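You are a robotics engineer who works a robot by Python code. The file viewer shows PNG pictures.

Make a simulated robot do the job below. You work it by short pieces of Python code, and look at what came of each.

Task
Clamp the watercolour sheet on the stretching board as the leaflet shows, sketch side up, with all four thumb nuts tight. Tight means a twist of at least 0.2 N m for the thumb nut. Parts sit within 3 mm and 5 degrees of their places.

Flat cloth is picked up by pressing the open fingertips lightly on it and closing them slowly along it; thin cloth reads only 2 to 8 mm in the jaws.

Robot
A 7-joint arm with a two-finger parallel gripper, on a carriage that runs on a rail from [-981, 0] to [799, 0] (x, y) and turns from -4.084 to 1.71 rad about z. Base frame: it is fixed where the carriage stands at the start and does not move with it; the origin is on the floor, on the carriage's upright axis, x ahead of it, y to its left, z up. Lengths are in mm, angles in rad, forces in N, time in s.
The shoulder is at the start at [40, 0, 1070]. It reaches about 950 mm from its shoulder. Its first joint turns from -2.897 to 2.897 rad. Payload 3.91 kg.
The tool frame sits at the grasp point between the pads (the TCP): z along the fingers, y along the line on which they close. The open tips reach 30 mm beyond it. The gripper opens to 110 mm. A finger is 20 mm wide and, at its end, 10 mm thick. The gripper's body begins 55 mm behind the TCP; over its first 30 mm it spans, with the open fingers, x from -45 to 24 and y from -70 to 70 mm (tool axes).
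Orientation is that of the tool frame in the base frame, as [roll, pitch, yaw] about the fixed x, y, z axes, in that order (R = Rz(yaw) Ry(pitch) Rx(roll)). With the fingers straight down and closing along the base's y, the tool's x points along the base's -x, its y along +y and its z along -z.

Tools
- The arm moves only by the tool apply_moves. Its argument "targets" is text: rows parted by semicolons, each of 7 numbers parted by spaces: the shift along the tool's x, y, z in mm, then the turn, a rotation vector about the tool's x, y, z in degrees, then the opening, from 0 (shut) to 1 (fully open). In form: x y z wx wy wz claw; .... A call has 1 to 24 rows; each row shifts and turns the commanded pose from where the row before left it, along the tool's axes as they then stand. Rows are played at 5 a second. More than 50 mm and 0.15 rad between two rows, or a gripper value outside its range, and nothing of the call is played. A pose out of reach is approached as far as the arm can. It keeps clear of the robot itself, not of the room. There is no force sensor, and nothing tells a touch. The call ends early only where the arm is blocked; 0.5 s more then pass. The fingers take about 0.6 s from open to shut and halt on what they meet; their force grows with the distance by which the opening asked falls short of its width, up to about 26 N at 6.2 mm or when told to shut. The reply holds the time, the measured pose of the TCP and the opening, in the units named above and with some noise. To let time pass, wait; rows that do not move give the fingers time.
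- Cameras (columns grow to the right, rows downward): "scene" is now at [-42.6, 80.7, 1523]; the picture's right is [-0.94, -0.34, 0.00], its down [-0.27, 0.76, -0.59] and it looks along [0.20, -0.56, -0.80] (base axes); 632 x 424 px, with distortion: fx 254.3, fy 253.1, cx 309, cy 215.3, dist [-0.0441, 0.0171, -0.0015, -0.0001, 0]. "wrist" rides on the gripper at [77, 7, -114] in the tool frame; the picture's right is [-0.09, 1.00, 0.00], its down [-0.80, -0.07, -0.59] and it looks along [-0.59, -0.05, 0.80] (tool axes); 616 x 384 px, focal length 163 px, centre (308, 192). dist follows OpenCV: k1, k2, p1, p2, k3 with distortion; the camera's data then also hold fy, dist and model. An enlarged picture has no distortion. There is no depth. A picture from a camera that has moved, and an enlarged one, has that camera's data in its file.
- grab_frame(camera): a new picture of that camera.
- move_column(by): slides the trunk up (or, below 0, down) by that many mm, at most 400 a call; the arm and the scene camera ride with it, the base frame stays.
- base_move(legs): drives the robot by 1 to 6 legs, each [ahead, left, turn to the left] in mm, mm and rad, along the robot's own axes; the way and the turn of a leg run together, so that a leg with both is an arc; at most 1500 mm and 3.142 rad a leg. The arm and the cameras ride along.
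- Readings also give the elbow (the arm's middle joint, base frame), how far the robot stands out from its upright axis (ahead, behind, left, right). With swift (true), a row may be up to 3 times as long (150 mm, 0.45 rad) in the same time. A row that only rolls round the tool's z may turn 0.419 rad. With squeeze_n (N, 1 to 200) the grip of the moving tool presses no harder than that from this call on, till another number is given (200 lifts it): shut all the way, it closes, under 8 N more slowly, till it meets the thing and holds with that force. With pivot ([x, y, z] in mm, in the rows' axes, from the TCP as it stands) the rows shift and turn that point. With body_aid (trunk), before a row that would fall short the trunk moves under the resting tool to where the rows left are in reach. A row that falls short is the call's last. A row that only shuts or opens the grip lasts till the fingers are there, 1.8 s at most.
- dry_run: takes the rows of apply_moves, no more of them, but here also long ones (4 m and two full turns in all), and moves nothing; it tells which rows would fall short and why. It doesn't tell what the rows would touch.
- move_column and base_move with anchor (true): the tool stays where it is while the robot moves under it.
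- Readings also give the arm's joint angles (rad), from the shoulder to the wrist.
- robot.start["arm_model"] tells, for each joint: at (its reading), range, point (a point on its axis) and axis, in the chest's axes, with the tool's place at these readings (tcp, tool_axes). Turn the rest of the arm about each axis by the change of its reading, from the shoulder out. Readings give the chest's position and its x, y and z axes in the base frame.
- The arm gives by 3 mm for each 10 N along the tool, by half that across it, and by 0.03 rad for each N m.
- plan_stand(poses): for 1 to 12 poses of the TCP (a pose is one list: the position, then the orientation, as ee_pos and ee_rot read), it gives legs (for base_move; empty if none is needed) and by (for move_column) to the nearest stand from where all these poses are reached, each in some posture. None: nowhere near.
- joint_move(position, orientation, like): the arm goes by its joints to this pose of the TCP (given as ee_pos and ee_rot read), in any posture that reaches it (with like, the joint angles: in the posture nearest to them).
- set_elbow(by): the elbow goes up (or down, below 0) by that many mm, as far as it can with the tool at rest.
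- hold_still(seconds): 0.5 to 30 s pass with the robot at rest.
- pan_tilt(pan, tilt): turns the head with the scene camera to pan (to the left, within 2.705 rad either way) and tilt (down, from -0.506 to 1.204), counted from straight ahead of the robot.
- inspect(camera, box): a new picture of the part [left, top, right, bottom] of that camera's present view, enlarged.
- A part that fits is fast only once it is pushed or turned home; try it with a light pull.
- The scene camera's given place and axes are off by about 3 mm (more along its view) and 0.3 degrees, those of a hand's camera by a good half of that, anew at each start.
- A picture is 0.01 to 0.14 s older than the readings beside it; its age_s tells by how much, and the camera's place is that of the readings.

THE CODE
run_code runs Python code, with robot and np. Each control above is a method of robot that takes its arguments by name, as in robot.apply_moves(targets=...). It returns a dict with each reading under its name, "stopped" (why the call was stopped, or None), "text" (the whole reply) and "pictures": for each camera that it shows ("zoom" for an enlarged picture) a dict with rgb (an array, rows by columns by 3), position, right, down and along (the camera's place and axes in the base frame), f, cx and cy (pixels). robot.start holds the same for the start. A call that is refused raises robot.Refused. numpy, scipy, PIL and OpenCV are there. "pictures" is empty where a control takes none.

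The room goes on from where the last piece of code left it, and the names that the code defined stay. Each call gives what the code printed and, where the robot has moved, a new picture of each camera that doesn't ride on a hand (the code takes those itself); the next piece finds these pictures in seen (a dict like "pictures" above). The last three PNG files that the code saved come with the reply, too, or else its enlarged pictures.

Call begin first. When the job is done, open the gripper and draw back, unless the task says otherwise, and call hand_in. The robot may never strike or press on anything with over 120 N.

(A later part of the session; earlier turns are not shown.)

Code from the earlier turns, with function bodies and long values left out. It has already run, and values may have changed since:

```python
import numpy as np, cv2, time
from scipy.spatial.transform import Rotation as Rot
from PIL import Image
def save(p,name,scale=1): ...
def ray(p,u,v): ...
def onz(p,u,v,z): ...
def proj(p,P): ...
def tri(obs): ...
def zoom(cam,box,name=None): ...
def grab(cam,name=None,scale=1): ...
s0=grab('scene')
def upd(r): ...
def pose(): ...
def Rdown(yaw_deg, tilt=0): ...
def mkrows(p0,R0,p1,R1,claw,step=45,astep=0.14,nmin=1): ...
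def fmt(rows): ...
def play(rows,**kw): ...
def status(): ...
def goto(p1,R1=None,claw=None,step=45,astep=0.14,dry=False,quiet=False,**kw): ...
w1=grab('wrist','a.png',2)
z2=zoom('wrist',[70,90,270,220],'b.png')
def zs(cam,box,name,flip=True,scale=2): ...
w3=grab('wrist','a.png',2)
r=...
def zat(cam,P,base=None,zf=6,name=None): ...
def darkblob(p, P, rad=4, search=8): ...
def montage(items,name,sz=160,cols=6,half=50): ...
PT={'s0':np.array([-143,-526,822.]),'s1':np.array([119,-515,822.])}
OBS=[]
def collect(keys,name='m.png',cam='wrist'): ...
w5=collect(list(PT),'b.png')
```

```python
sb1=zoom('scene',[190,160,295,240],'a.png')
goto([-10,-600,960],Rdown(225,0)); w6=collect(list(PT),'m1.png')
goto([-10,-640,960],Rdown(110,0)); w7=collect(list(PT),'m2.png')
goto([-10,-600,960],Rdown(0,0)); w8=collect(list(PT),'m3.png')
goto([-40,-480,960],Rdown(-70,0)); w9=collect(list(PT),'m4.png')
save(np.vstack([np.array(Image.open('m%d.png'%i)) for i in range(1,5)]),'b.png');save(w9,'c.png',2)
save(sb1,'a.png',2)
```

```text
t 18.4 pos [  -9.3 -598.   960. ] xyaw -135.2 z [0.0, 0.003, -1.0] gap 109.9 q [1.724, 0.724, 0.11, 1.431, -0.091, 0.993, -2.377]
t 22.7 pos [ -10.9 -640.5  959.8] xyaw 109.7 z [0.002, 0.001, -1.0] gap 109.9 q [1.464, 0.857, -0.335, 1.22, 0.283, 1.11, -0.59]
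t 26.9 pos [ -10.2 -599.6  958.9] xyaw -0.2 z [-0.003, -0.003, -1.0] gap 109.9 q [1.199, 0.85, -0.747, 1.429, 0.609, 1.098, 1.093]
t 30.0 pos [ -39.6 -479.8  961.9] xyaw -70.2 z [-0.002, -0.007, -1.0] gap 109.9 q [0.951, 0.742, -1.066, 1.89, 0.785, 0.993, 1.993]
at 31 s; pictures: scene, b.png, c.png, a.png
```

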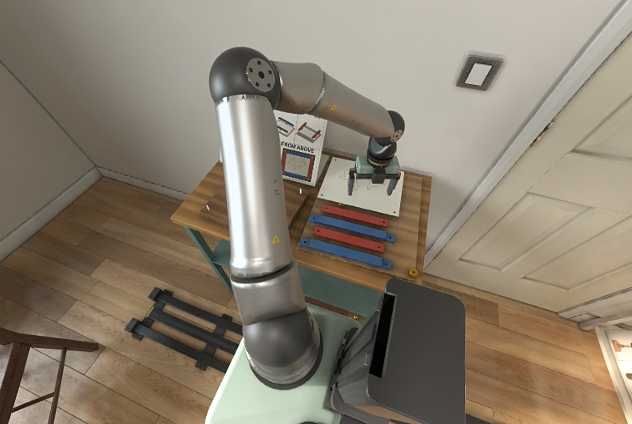

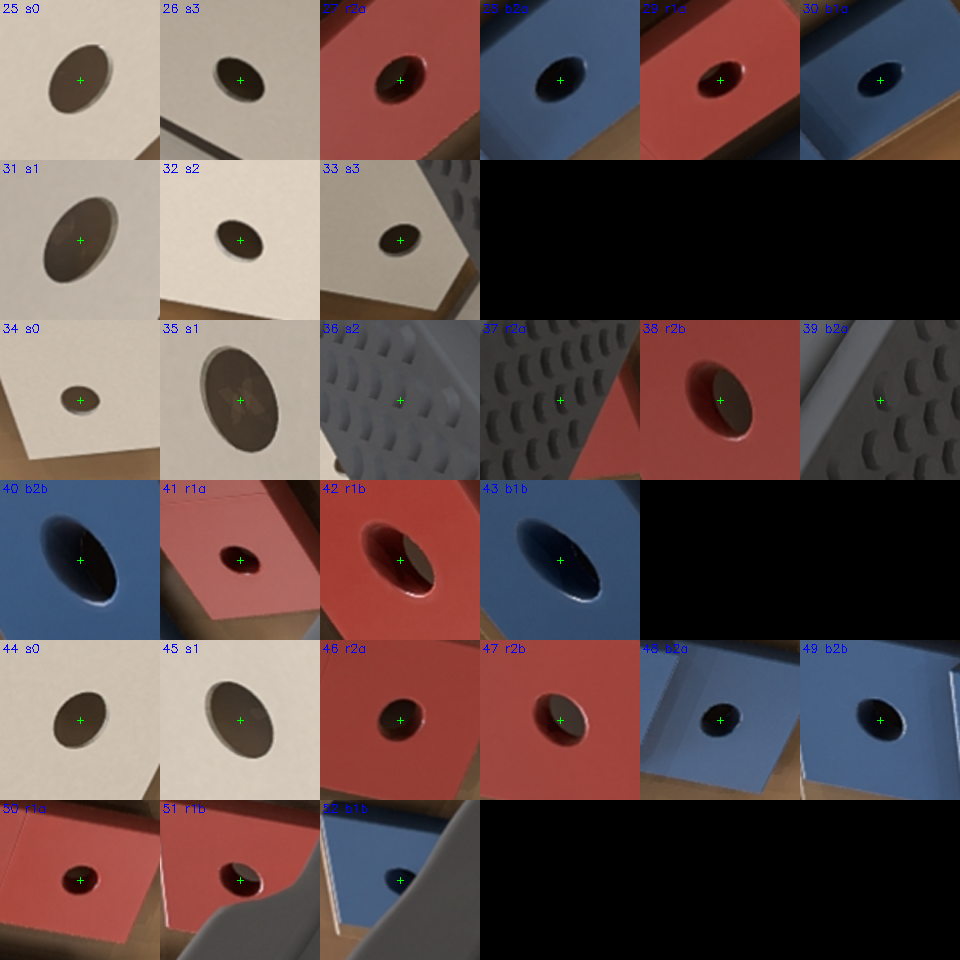

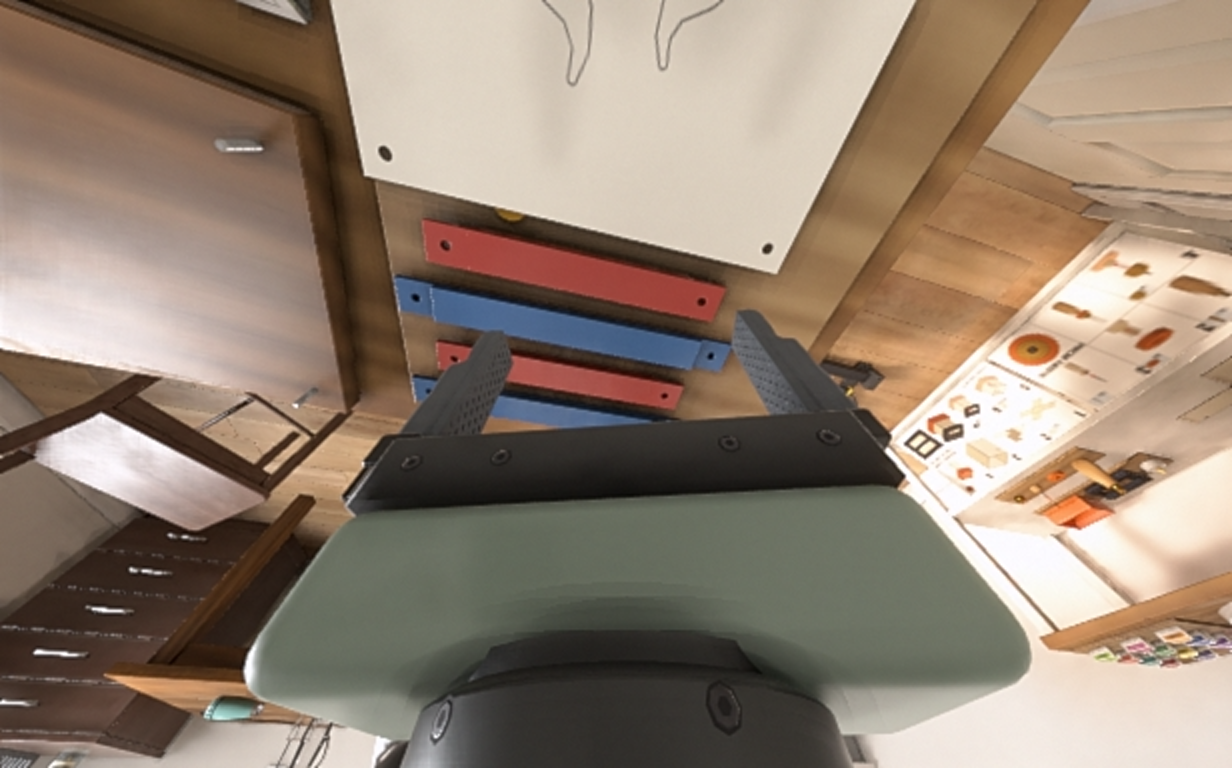

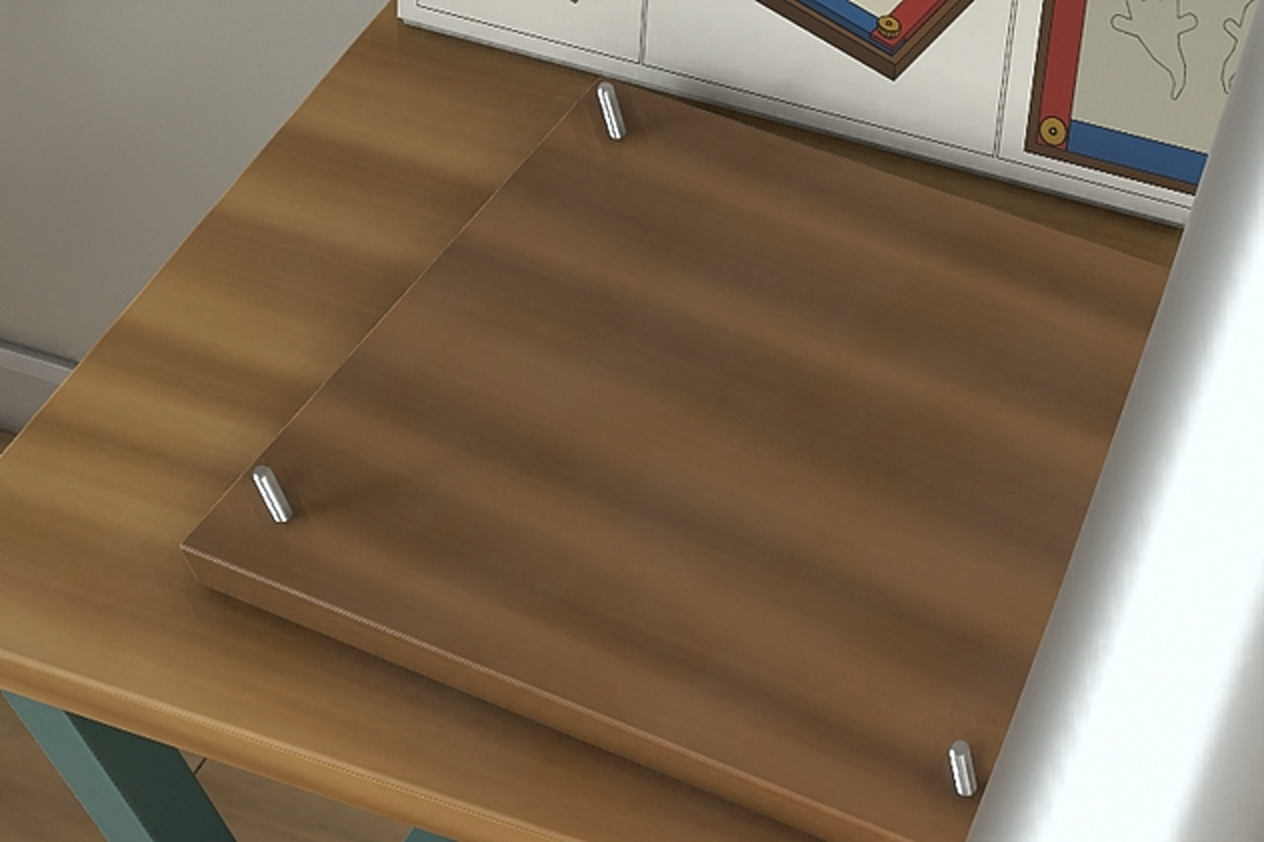

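```python
from scipy.optimize import least_squares
BAD={24,36,37,39,52}
CAL={'wrist':np.zeros(6),'scene':np.zeros(6)}
def fix(p,c=None,cam='wrist'):
    if c is None:c=CAL[cam]
    A=np.stack([p['right'],p['down'],p['along']],1).astype(float)
    U,_,Vt=np.linalg.svd(A);A=U@Vt
    q=dict(p);q['position']=np.array(p['position'])+A@c[:3];B=A@Rot.from_rotvec(c[3:6]/1000).as_matrix()
    q['right'],q['down'],q['along']=B[:,0],B[:,1],B[:,2];return q
def ba(idx):
    ks=sorted({OBS[i]['k'] for i in idx})
    def res(x,full=False):
        out=[]
        for i in idx:
            o=OBS[i];q=fix(o['p'],x[:6]);P=x[6+3*ks.index(o['k']):][:3]
            dist=(P-q['position'])@q['along']
            out.append((proj(q,P)-o['uv'])*dist/q['f'])
        if full:return np.array(out)
        return np.concatenate([np.ravel(out),x[:3]*0.1,x[3:6]*0.05])
    x0=np.concatenate([np.zeros(6)]+[PT[k] for k in ks])
    s=least_squares(res,x0,loss='soft_l1',f_scale=0.3)
    return s.x[:6],{k:s.x[6+3*j:][:3] for j,k in enumerate(ks)},res(s.x,True)
idx=[i for i in range(len(OBS)) if i not in BAD]
c,pts,rs=ba(idx);print(c,'rms',np.sqrt((rs**2).mean()))
for k,v in pts.items():print(k,v)
print(np.c_[idx,rs].T)
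for a,b in [('s0','s1'),('s2','s3'),('s0','s2'),('s1','s3'),('r1a','r1b'),('r2a','r2b'),('b1a','b1b'),('b2a','b2b')]:
    d=pts[b]-pts[a];print(a,b,np.linalg.norm(d).round(2),np.degrees(np.arctan2(d[1],d[0])).round(2))
CAL['wrist']=c;PT.update(pts)
for i in idx:
    o=OBS[i]
    if o['k'][0]=='s':
        q=fix(o['p']);pp=np.array([onz(q,u,v,PT[o['k']][2]) for u,v in o['c']])[:,:2].astype(np.float32)
        print(i,o['k'],np.round(cv2.fitEllipse(pp)[1],2),end='; ')
```

```text
[-1.53 -4.34  5.39  3.67  1.43  0.46] rms 0.28404615003129424
b1a [-148.76 -322.12  806.01]
b1b [  94.97 -419.42  902.36]
b2a [-144.5  -424.09  808.41]
b2b [ 114.88 -413.62  808.4 ]
r1a [-116.59 -373.06  814.17]
r1b [  82.77 -365.1   814.26]
r2a [-112.58 -472.66  814.22]
r2b [  87.01 -464.73  814.35]
s0 [-140.58 -523.91  819.34]
s1 [ 119.01 -513.53  819.37]
s2 [-132.46 -722.39  819.28]
s3 [ 126.23 -712.34  819.24]
[[ 0.    1.    2.    3.    4.    5.    6.    7.    8.    9.   10.   11.   12.   13.   14.   15.   16.   17.   18.   19.   20.   21.   22.   23.
  25.   26.   27.   28.   29.   30.   31.   32.   33.   34.   35.   38.   40.   41.   42.   43.   44.   45.   46.   47.   48.   49.   50.   51.  ]
 [ 0.05  0.62 -0.2  -0.05  0.03  0.57 -0.09  0.6  -0.02  0.38  0.11 -0.1   0.13 -0.06  0.18 -0.2  -0.27  0.25 -0.2  -0.5  -0.26 -0.44 -0.56 -0.07
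   0.36  0.05  0.51  0.7   0.55 -0.01  0.06  0.13 -0.05 -0.58 -0.06 -0.18 -0.29 -0.56 -0.12  0.   -0.25  0.07 -0.1   0.09 -0.06  0.13  0.03  0.47]
 [ 0.34  0.09  0.06 -0.17  0.12  0.09  0.07 -0.05 -0.06  0.04 -0.34 -0.2  -0.34 -0.09 -0.28  0.11 -0.01 -0.1  -0.02 -0.1   0.02 -0.02  0.02 -0.1
  -0.33  0.08 -0.02  0.03  0.01  0.12  1.32  0.32  0.34 -0.04  0.21  0.12  0.08 -0.01  0.07  0.   -0.09  0.09 -0.11  0.05 -0.18  0.15 -0.42 -0.13]]
s0 s1 259.8 2.29
s2 s3 258.89 2.23
s0 s2 198.64 -87.66
s1 s3 198.94 -87.92
r1a r1b 199.53 2.29
r2a r2b 199.75 2.28
b1a b1b 279.57 -21.76
b2a b2b 259.59 2.31
0 s0 [7.06 7.82]; 1 s1 [7.51 7.89]; 2 s2 [6.25 7.53]; 3 s3 [7.15 7.33]; 10 s0 [7.39 7.95]; 11 s1 [7.8  8.02]; 16 s0 [8.03 8.09]; 17 s2 [7.22 7.94]; 25 s0 [7.83 7.99]; 26 s3 [7.5  7.84]; 31 s1 [7.84 8.12]; 32 s2 [7.09 7.82]; 33 s3 [7.52 7.74]; 34 s0 [7.26 8.  ]; 35 s1 [8.   8.17]; 44 s0 [7.51 8.05]; 45 s1 [7.91 8.11];
at 31 s; pictures: none, as the robot has not moved
```

```python
CAL['wrist']=np.zeros(6);PT['b1b']=np.array([111,-313,812.])
for k in PT: 
    if k!='b1b':PT[k]=PT[k]+[0,0,4]
goto([-30,-480,1000],Rdown(30,0),quiet=True)
goto([-20,-500,960],Rdown(90,28)); wa=collect(list(PT),'m1.png')
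goto([-20,-440,940],Rdown(90,-30)); wb=collect(list(PT),'m2.png')
goto([-100,-470,940],Rdown(180,-30)); wc=collect(list(PT),'m3.png')
save(np.vstack([np.array(Image.open('m%d.png'%i)) for i in range(1,4)]),'b.png');save(wc,'c.png',2)
for z in [800,806]:
  print('desk',[onz(s0,u,v,z) for u,v in [(432,177),(421,290)]],[onz(w1,u/2,v/2,z) for u,v in [(824,153),(145,222)]],onz(seen['scene'],170,219,z))
```

```text
t 36.3 pos [ -18.9 -500.7  958.6] xyaw 89.8 z [0.004, 0.463, -0.887] gap 109.9 q [1.395, 0.792, -0.429, 1.454, 0.209, 1.435, -0.288]
t 39.7 pos [ -20.9 -440.7  940.1] xyaw 90.1 z [-0.007, -0.501, -0.865] gap 109.9 q [2.142, 0.33, 0.44, 2.377, 0.757, -0.075, -0.956]
t 44.0 pos [-100.3 -467.8  940.2] xyaw -179.8 z [0.502, 0.004, -0.865] gap 109.9 q [2.342, 0.668, 0.394, 1.756, 0.276, 1.007, -2.18]
desk [array([-263.55, -771.29,  800.  ]), array([-263.7 , -275.81,  800.  ])] [array([ 598.65, -252.47,  800.  ]), array([-252.14, -250.67,  800.  ])] [ 595.18 -241.08  800.  ]
desk [array([-261.72, -764.22,  806.  ]), array([-261.86, -272.85,  806.  ])] [array([ 595.52, -252.07,  806.  ]), array([-244.28, -250.3 ,  806.  ])] [ 589.89 -238.41  806.  ]
at 45 s; pictures: scene, m3.png, b.png, c.png
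```

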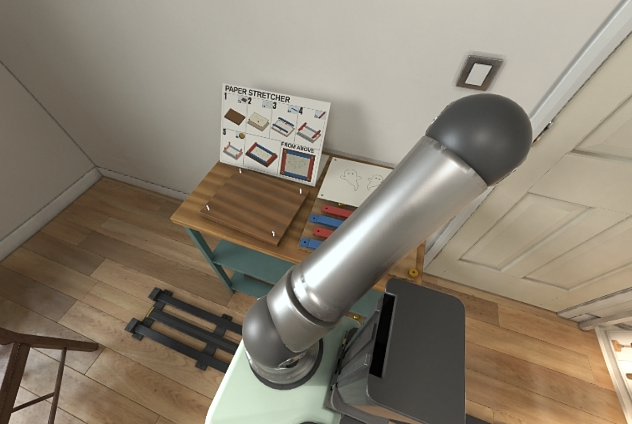

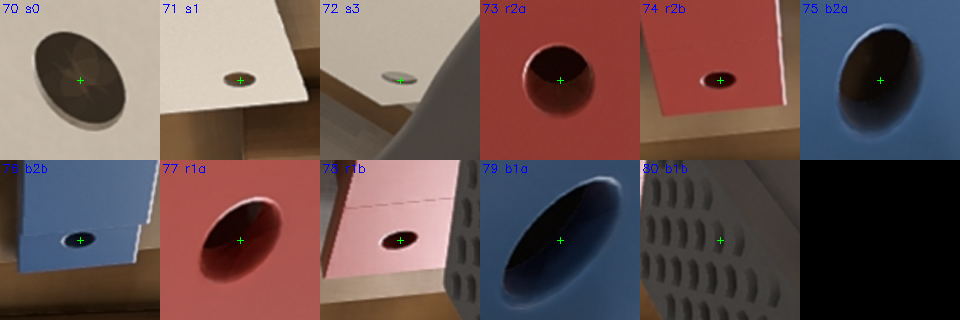

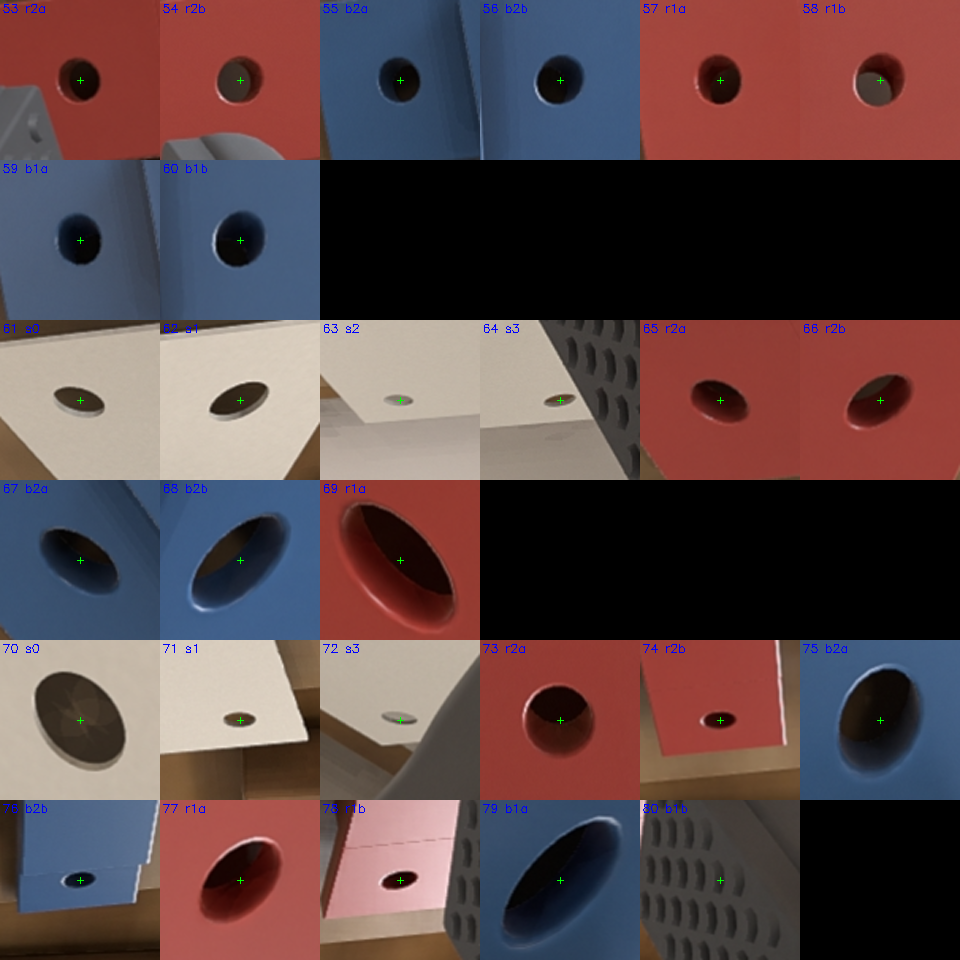

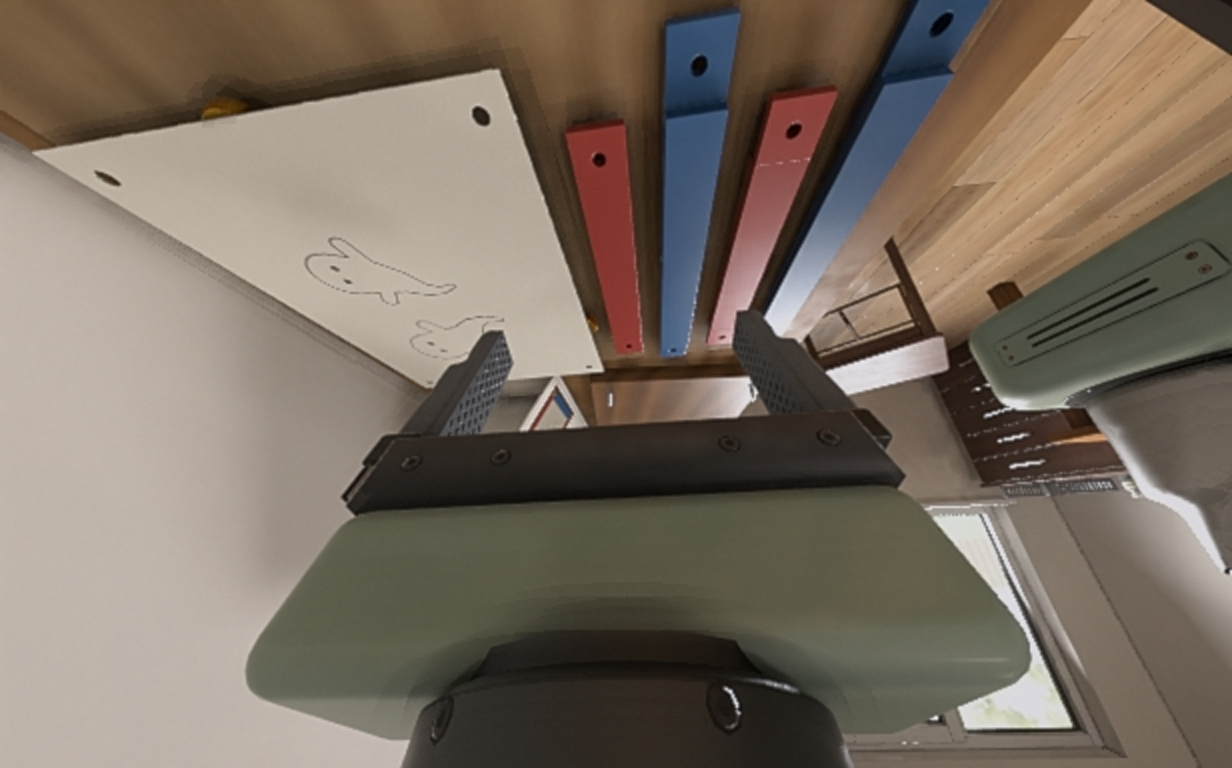

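```python
BAD|={80,72,63,31}
idx=[i for i in range(len(OBS)) if i not in BAD]
c,pts,rs=ba(idx);print(c,'rms',np.sqrt((rs**2).mean()))
for k,v in pts.items():print(k,v)
print(np.c_[idx,rs].T)
for a,b in [('s0','s1'),('s2','s3'),('s0','s2'),('s1','s3'),('r1a','r1b'),('r2a','r2b'),('b1a','b1b'),('b2a','b2b')]:
    d=pts[b]-pts[a];print(a,b,np.linalg.norm(d).round(2),np.degrees(np.arctan2(d[1],d[0])).round(2))
CAL['wrist']=c;PT.update(pts)
sc=zoom('scene',[170,140,340,255],'a.png')
goto([-200,-580,880],Rdown(180,-72),dry=True)
```

```text
[-1.95 -0.35 -1.01  3.57  1.16  2.61] rms 0.5373623203297933
b1a [-149.   -321.05  812.51]
b1b [ 112.46 -310.91  812.63]
b2a [-145.02 -422.51  813.11]
b2b [ 116.64 -412.43  813.35]
r1a [-116.76 -370.96  819.27]
r1b [  84.08 -363.42  819.83]
r2a [-112.82 -471.71  819.24]
r2b [  88.37 -463.89  819.5 ]
s0 [-141.14 -523.46  824.97]
s1 [ 120.39 -513.16  824.77]
s2 [-133.72 -722.8   824.68]
s3 [ 127.06 -713.46  824.82]
[[ 0.    1.    2.    3.    4.    5.    6.    7.    8.    9.   10.   11.   12.   13.   14.   15.   16.   17.   18.   19.   20.   21.   22.   23.
  25.   26.   27.   28.   29.   30.   32.   33.   34.   35.   38.   40.   41.   42.   43.   44.   45.   46.   47.   48.   49.   50.   51.   53.
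  54.   55.   56.   57.   58.   59.   60.   61.   62.   64.   65.   66.   67.   68.   69.   70.   71.   73.   74.   75.   76.   77.   78.   79.  ]
 [ 0.65  1.39 -0.07  0.47  0.73  1.42  0.44  1.52  0.39  1.17  0.54  0.45  0.72  0.54  0.69  0.41  0.04  0.91  0.11  0.06  0.04 -0.01 -0.01  0.06
   0.12  0.27  0.02  0.07  0.18 -0.01  0.28 -0.03  0.02  0.24  0.09 -0.03 -0.39 -0.24 -0.27 -0.54  0.27 -0.52  0.17 -0.55  0.22 -0.33  0.57  0.03
  -0.13 -0.03 -0.28 -0.05 -0.55  0.07 -1.06 -0.76 -1.31 -1.86 -0.69 -1.13 -0.72 -1.37 -0.83 -0.03 -0.88  0.06 -0.7  -0.01 -0.96 -0.29 -0.96 -0.27]
 [ 1.11  0.29  0.37  0.21  0.41  0.13  0.04 -0.1  -0.32 -0.08 -0.41 -0.75 -0.72 -0.73 -0.87 -0.5  -0.06 -0.65 -0.11 -0.37 -0.16 -0.36 -0.19 -0.17
  -0.38  0.13 -0.18 -0.22 -0.14 -0.12  0.23  0.44 -0.24 -0.11 -0.33 -0.47 -0.34 -0.11 -0.1   0.37  1.06  0.24  0.82  0.05  0.76  0.03  0.73  0.27
   0.14  0.23  0.31  0.18  0.45 -0.26  0.19  1.11 -0.02 -0.35  0.42  0.04  0.38  0.19  0.55 -0.12  0.03 -0.25  0.09 -0.02  0.02 -0.03 -0.01  0.03]]
s0 s1 261.73 2.25
s2 s3 260.95 2.05
s0 s2 199.48 -87.87
s1 s3 200.4 -88.09
r1a r1b 200.98 2.15
r2a r2b 201.34 2.23
b1a b1b 261.66 2.22
b2a b2b 261.85 2.21
every row is in reach
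at 45 s; pictures: scene, a.png
```

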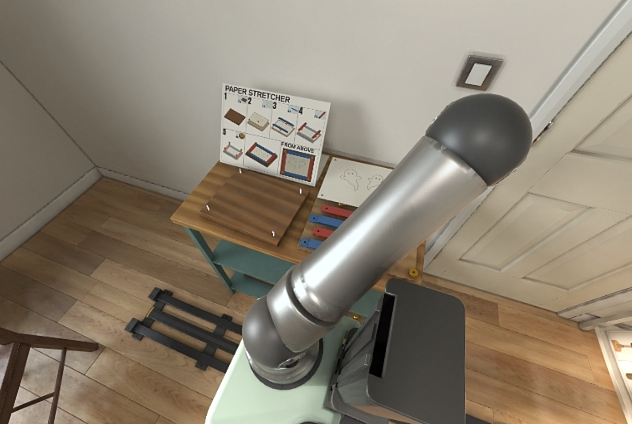

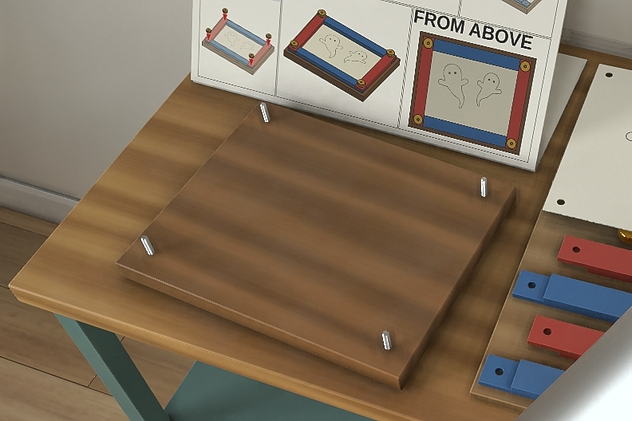

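```python
views=[]
for o in OBS:
    key=tuple(np.round(o['p']['tcp']/5))
    if not views or np.linalg.norm(views[-1]-o['p']['tcp'])>3: views.append(o['p']['tcp'])
    o['view']=len(views)-1
print(len(views))
def ba2(idx,pv=True,usef=True,sp=1.0,sr=3.0):
    ks=sorted({OBS[i]['k'] for i in idx});nv=len(views);n0=8+3*len(ks)
    def res(x,full=False):
        out=[]
        for i in idx:
            o=OBS[i];q=fix(o['p'],x[:6]);P=x[8+3*ks.index(o['k']):][:3]
            if pv:
                e=x[n0+6*o['view']:][:6];dR=Rot.from_rotvec(e[3:]/1000).as_matrix();t=o['p']['tcp']
                q['position']=t+dR@(q['position']-t)+e[:3]
                for a in('right','down','along'):q[a]=dR@q[a]
            D=P-q['position'];dist=D@q['along'];xy=np.array([D@q['right'],D@q['down']])/dist
            if usef: xy=xy*(1+x[6]/1000)
            out.append((xy-(o['uv']-x[7]*0-[q['cx'],q['cy']])/q['f'])*dist)
        if full:return np.array(out)
        pr=[np.ravel(out)/0.15,x[:3]/2,x[3:6]/3,x[6:8]/10]
        if pv: pr.append((x[n0:].reshape(-1,6)/np.array([sp]*3+[sr]*3)).ravel())
        return np.concatenate(pr)
    x0=np.concatenate([np.zeros(8)]+[PT[k] for k in ks]+([np.zeros(6*nv)] if pv else []))
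    s=least_squares(res,x0,loss='soft_l1',f_scale=2)
    pts={k:s.x[8+3*j:][:3] for j,k in enumerate(ks)};rs=res(s.x,True)
    print('cal',s.x[:7],'rms',np.sqrt((rs**2).mean()))
    if pv: print(s.x[n0:].reshape(-1,6))
    print([ (a,np.linalg.norm(pts[b]-pts[a]).round(2)) for a,b in [('s0','s1'),('s2','s3'),('s0','s2'),('s1','s3'),('r1a','r1b'),('r2a','r2b'),('b1a','b1b'),('b2a','b2b')]])
    return s.x,pts
x,pts=ba2(idx,False,True);print(pts)
x,pts=ba2(idx,True,True);print(pts)
for vi in range(len(views)):
    o=[o for o in OBS if o['view']==vi][0]['p'];print(vi,o['tcp'],o['Rt'].T@(o['position']-o['tcp']),np.round(o['Rt'].T@o['along'],4)*1000)
```

```text
10
cal [-2.03 -0.45 -1.75  3.6   1.48  2.44  3.67] rms 0.5336928374736605
[('s0', np.float64(261.93)), ('s2', np.float64(260.65)), ('s0', np.float64(199.59)), ('s1', np.float64(200.26)), ('r1a', np.float64(201.02)), ('r2a', np.float64(201.36)), ('b1a', np.float64(261.78)), ('b2a', np.float64(261.97))]
{'b1a': array([-149.11, -320.72,  811.98]), 'b1b': array([ 112.48, -310.78,  812.45]), 'b2a': array([-145.11, -422.54,  812.87]), 'b2b': array([ 116.67, -412.38,  813.19]), 'r1a': array([-116.81, -370.9 ,  818.97]), 'r1b': array([  84.07, -363.4 ,  819.75]), 'r2a': array([-112.84, -471.75,  819.06]), 'r2b': array([  88.37, -463.89,  819.39]), 's0': array([-141.22, -523.53,  824.74]), 's1': array([ 120.5 , -513.17,  824.66]), 's2': array([-133.56, -722.97,  824.32]), 's3': array([ 126.91, -713.32,  824.76])}
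cal [-1.24 -0.53  0.17  2.7  -0.57  0.44  0.22] rms 0.02777875167988033
[[ 0.95 -0.21  0.9   0.96 -0.09  0.22]
 [ 0.42  0.88 -0.53  0.01 -0.55 -0.22]
 [-0.11  0.29  0.02  0.14  1.4   0.06]
 [-0.31 -0.2   0.77  0.72  0.76  0.59]
 [ 0.52 -0.15  0.3  -0.38 -0.87  0.51]
 [ 0.06  0.44 -0.6   0.51 -0.87 -1.33]
 [-0.03  0.31 -0.56 -1.23 -0.45  0.8 ]
 [-0.28 -0.21  0.15 -0.45  0.6  -0.55]
 [-1.15 -0.53  0.05  0.16  0.96  1.28]
 [-0.12 -0.58 -0.44 -0.08 -1.29 -2.44]]
[('s0', np.float64(260.13)), ('s2', np.float64(259.83)), ('s0', np.float64(200.02)), ('s1', np.float64(199.87)), ('r1a', np.float64(200.03)), ('r2a', np.float64(200.06)), ('b1a', np.float64(260.2)), ('b2a', np.float64(260.16))]
{'b1a': array([-148.47, -323.37,  814.  ]), 'b1b': array([ 111.53, -313.18,  814.24]), 'b2a': array([-144.5 , -423.39,  814.08]), 'b2b': array([ 115.45, -413.1 ,  814.16]), 'r1a': array([-116.42, -372.18,  820.09]), 'r1b': array([  83.45, -364.34,  820.3 ]), 'r2a': array([-112.5 , -472.17,  820.11]), 'r2b': array([  87.41, -464.29,  820.24]), 's0': array([-140.59, -523.41,  825.28]), 's1': array([ 119.34, -513.19,  825.45]), 's2': array([-132.65, -723.27,  824.98]), 's3': array([ 126.97, -712.91,  825.41])}
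0 [  -2.1 -449.7 1051.2] [  77.49    6.43 -113.95] [-591.2  -51.2  805. ]
1 [ -17.8 -540.3  979.4] [  76.84    5.84 -115.66] [-592.1  -53.7  804.1]
2 [ -60.2 -561.3  981.1] [  76.95    8.28 -113.64] [-591.4  -53.9  804.5]
3 [  -9.4 -598.2  959.8] [  76.51    7.33 -113.59] [-591.2  -55.3  804.6]
4 [ -11.  -640.5  959.8] [  77.27    5.93 -113.77] [-592.6  -53.3  803.8]
5 [ -10.2 -599.7  959. ] [  76.65    6.66 -116.22] [-591.9  -51.9  804.3]
6 [ -39.6 -480.   961.8] [  77.21    6.8  -113.77] [-594.   -54.4  802.5]
7 [ -19.8 -500.2  959.4] [  77.34    7.59 -113.79] [-593.4  -52.2  803.2]
8 [ -19.2 -442.   939. ] [  78.14    7.67 -115.7 ] [-592.8  -52.7  803.6]
9 [-100.5 -467.9  940.1] [  75.64    6.31 -115.48] [-590.8  -48.9  805.3]
at 45 s; pictures: none, as the robot has not moved
```

```python
CAL['wrist']=x[:6];PT.update(pts)
goto([-220,-580,940],Rdown(180,-60),quiet=True)
goto([-220,-580,885],Rdown(180,-72))
wd=grab('wrist','a.png',2)
u,v=proj(wd,[-150,-620,818]);print(u,v)
zd=zoom('wrist',[u-130,max(0,v-60),u+130,v+100]);save(zd['rgb'][::-1,::-1].copy(),'b.png',2)
```

```text
t 49.5 pos [-220.3 -578.8  892.7] xyaw 179.6 z [0.938, 0.0, -0.346] gap 109.9 q [2.276, 1.574, 0.298, 0.29, 0.696, 2.016, -2.091]
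269.2516857850357 109.21095793215505
at 49 s; pictures: scene, a.png, b.png
```

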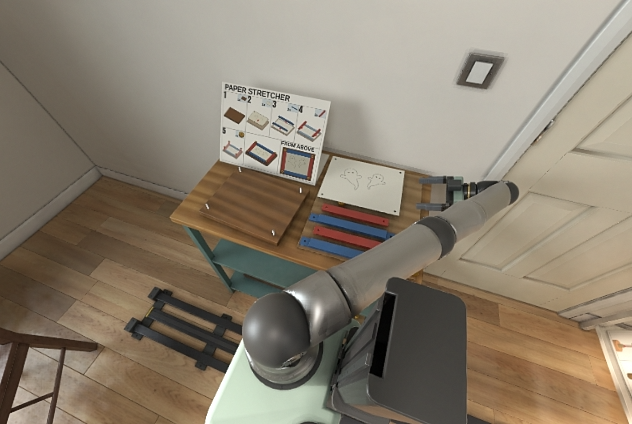

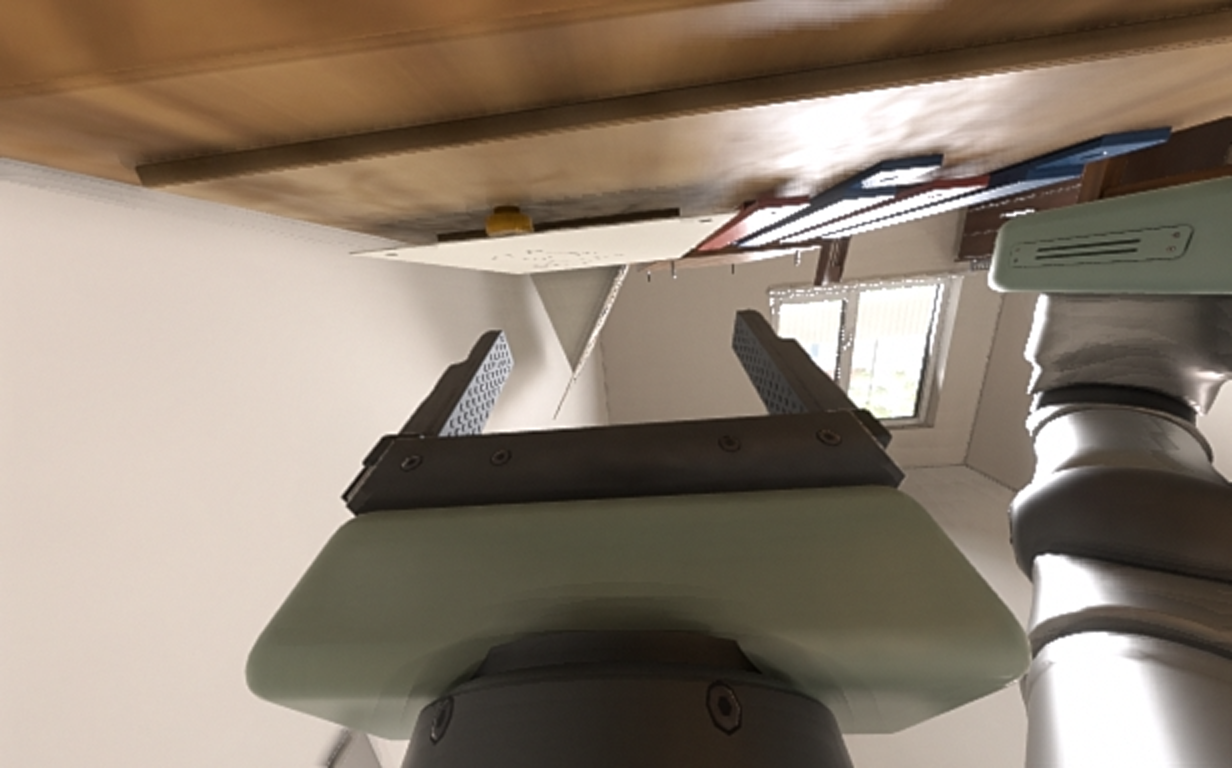

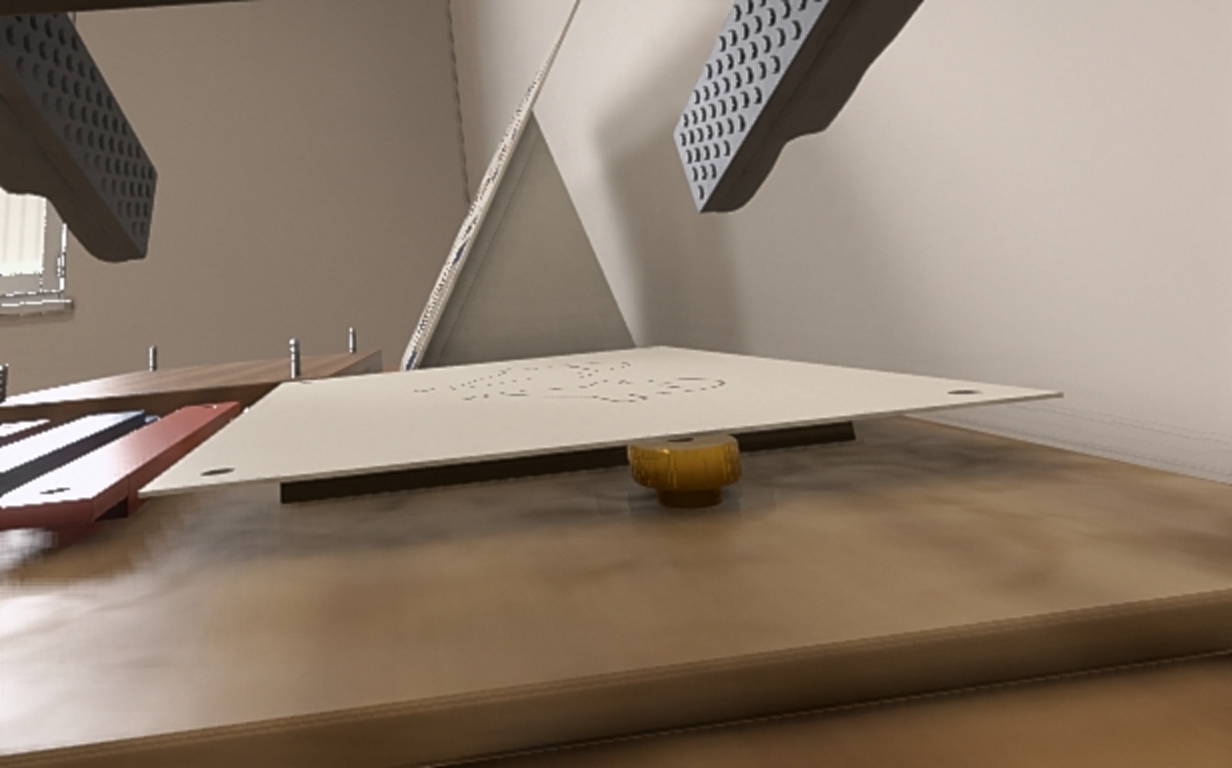

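```python
q=fix(zd)
def F(u,v): return 615-(u-0.5)/2,383-(v-0.5)/2
for k in ['s0','s2']: 
    uv=proj(q,PT[k]);print(k,(615-uv[0])*2,(383-uv[1])*2)
print('cam',q['position'])
for nm,(u,v),z in [('riser l',(281,503),808),('riser r',(857,440),808),('nut base',(690,507),808),('tray edge',(600,692),808),('tray edge2',(1200,594),808),('sheet c',(140,493),825.3),('sheet c',(1062,393),825.3)]:
    print(nm,onz(q,*F(u,v),z))
sz=zoom('scene',[405,165,495,225]);save(sz,'a.png',2)
u,v=proj(wd,[-150,-640,815])
ze=zoom('wrist',[u-51,v-32,u+51,v+32]);save(ze['rgb'][::-1,::-1].copy(),'b.png',2)
zf=zoom('wrist',[350,140,470,230]);save(zf['rgb'],'c.png',2)
```

```text
s0 213.56479877735842 469.81591604785575
s2 960.1435808525758 392.96245790725993
cam [-355.03 -574.4   859.84]
riser l [ -99.09 -533.07  808.  ]
riser r [ -91.66 -713.52  808.  ]
nut base [-147.69 -639.34  808.  ]
tray edge [-232.12 -596.63  808.  ]
tray edge2 [-223.3  -691.67  808.  ]
sheet c [-160.37 -511.6   825.3 ]
sheet c [-148.63 -738.77  825.3 ]
at 49 s; pictures: a.png, b.png, c.png
```

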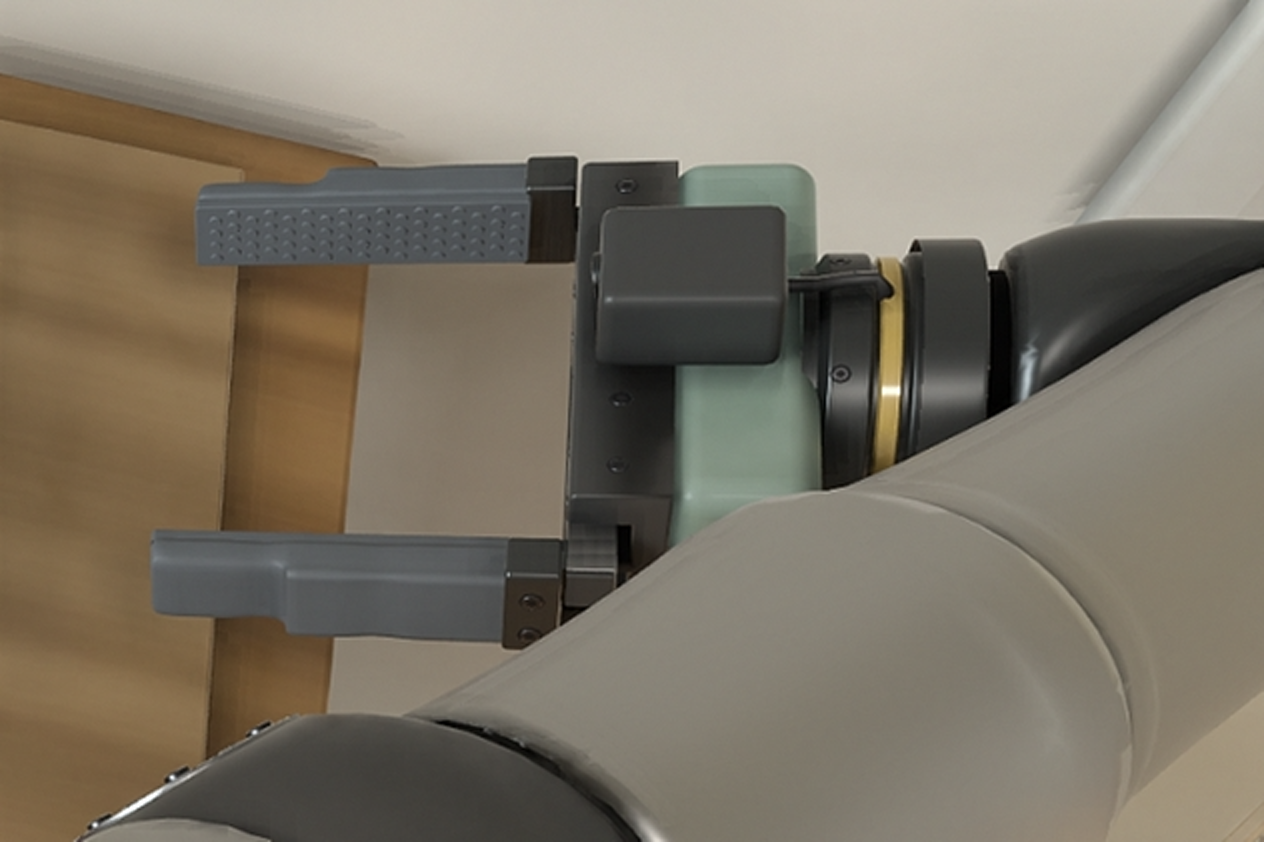

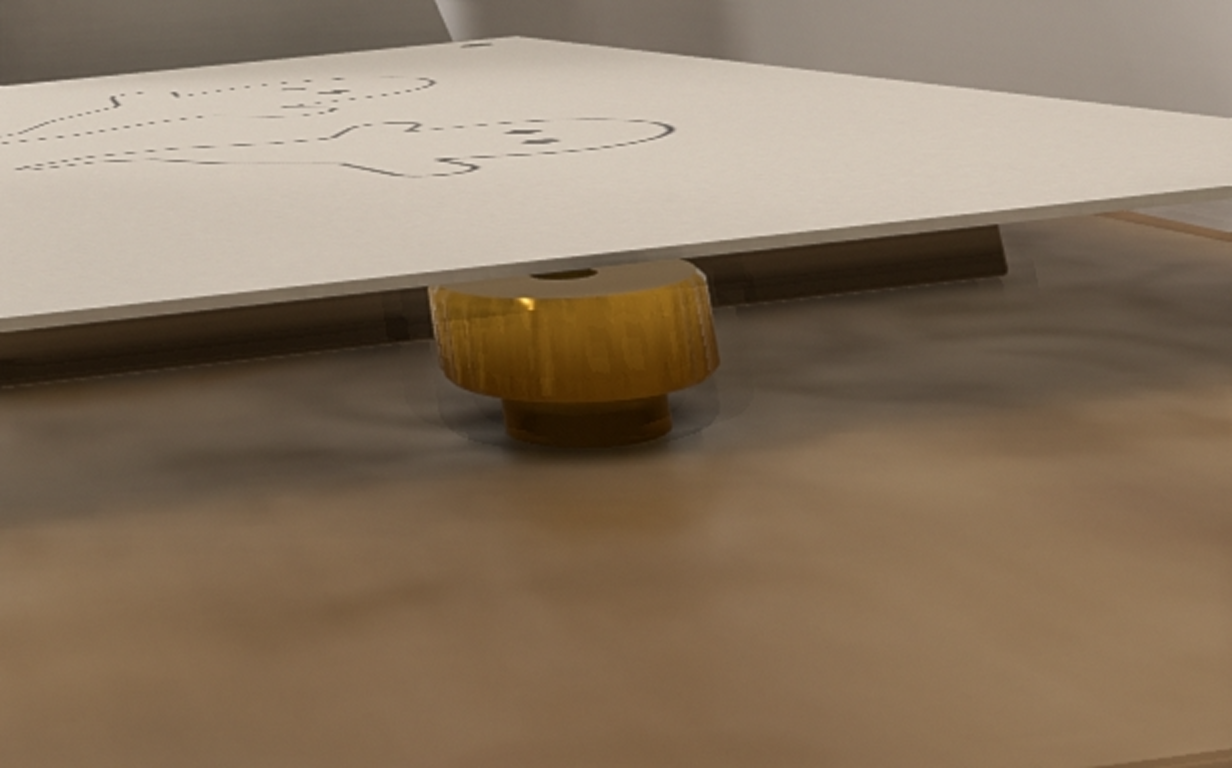

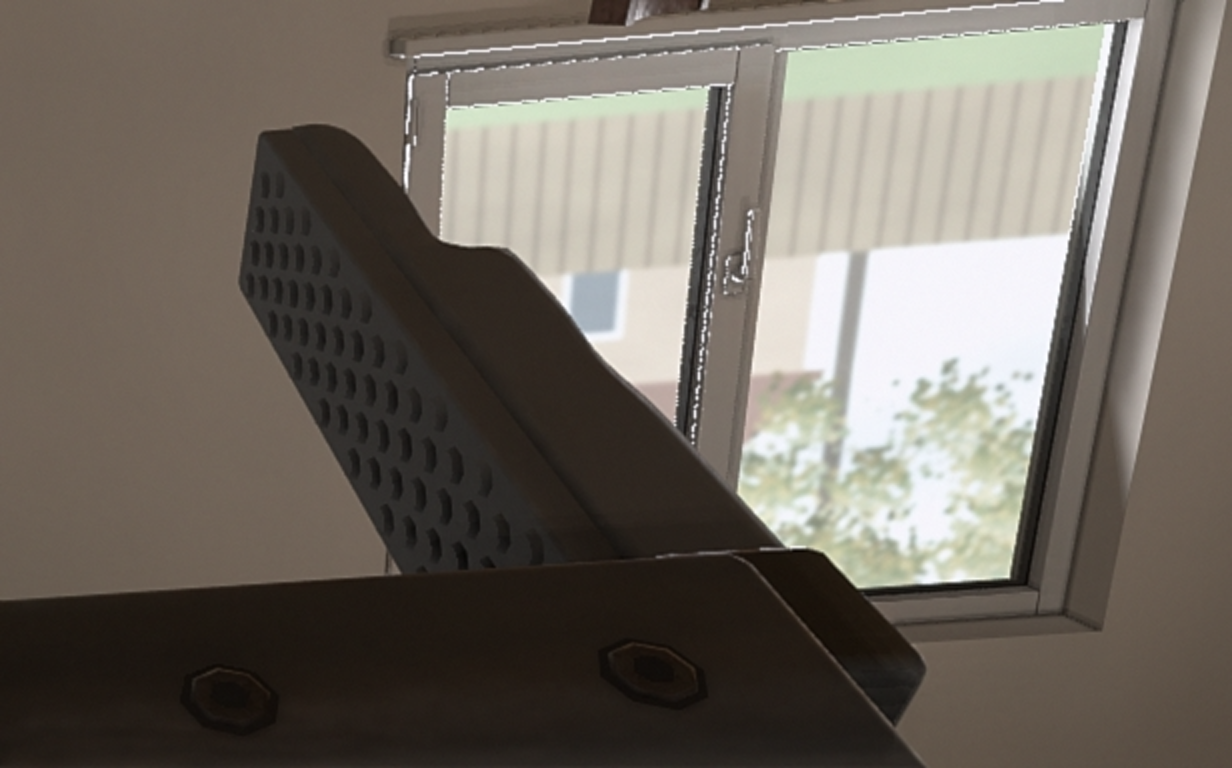

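```python
P,R=pose();q=fix(zf)
def tool_pt(q,u,v,xt,P,R):
    o,d=ray(q,u,v);o=R.T@(o-P);d=R.T@d;return o+d*(xt-o[0])/d[0]
for u,v in [(260,133),(345,128),(440,240),(508,250),(600,360),(780,545),(560,563)]:
    print(tool_pt(q,(u-.5)/2,(v-.5)/2,10,P,R))
print(tool_pt(q,240/2,285/2,-10,P,R))
goto([-200,-560,980],Rdown(180,-30),quiet=True)
goto([0,-450,1020],Rdown(120,0),quiet=True)
goto([200,-400,980],Rdown(90,0))
wb1=grab('wrist','a.png',2)
```

```text
[10.   54.92 27.29]
[10.   63.86 26.82]
[10.   63.85  1.26]
[10.   68.88 -1.51]
[ 10.    68.19 -19.98]
[ 10.    68.91 -43.13]
[ 10.    54.2  -43.49]
[-10.    55.65  28.73]
t 54.8 pos [ 200.3 -399.6  979.6] xyaw 89.9 z [-0.001, -0.003, -1.0] gap 109.9 q [0.953, 0.319, -0.271, 2.059, 0.117, 0.775, 0.278]
at 55 s; pictures: scene, a.png
```

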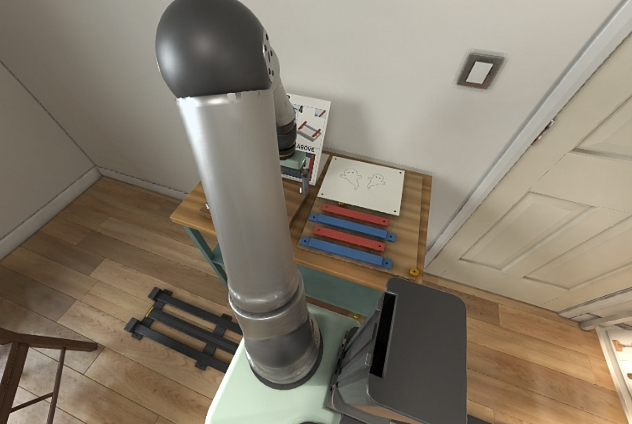

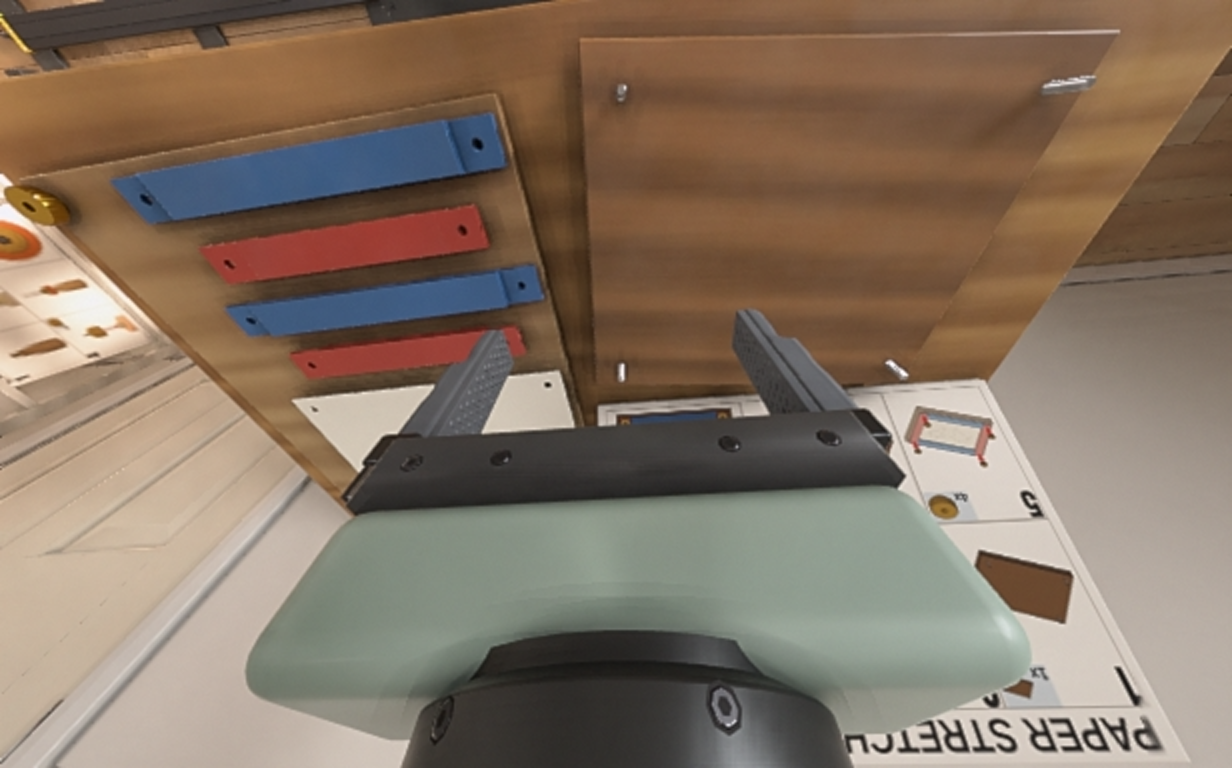

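```python
q=fix(wb1)
POST={'p0':onz(q,622/2,98/2,826),'p1':onz(q,1046/2,88/2,826),'p2':onz(q,622/2,364/2,826),'p3':onz(q,889/2,364/2,826)}
print(POST)
PV=[]
def postviews(keys,name,lm=None):
    n0=len(OBS)
    base=collect(list(PT) if lm is None else lm,'lm.png')
    views.append(pose()[0])
    for o in OBS[n0:]:o['view']=len(views)-1
    ims=[]
    for k in keys:
        P=POST[k]+[0,0,13]
        u,v=proj(base,P)
        if v>215 or (P-base['position'])@base['along']<20: continue
        p=zat('wrist',P,base)
        if p is None: continue
        uv=np.round(proj(fix(p),P)).astype(int)
        PV.append(dict(k=k,p=p,view=len(views)-1,c=uv))
        ims.append(crop(p,uv,'%d %s'%(len(PV)-1,k)))
    save(np.hstack(ims),name);return base
def crop(p,uv,label,half=75,sc=2):
    im=cv2.getRectSubPix(p['rgb'],(2*half+1,2*half+1),(float(uv[0]),float(uv[1])))[:-1,:-1]
    im=cv2.resize(im,None,fx=sc,fy=sc,interpolation=cv2.INTER_CUBIC);cv2.putText(im,label,(2,14),0,0.5,(0,0,255),1);return im
wb1=postviews(POST,'a.png')
```

```text
{'p0': array([ 212.01, -299.69,  826.  ]), 'p1': array([ 470.62, -318.75,  826.  ]), 'p2': array([ 196.24, -495.31,  826.  ]), 'p3': array([ 456.02, -519.1 ,  826.  ])}
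at 56 s; pictures: scene, lm.png, a.png
```

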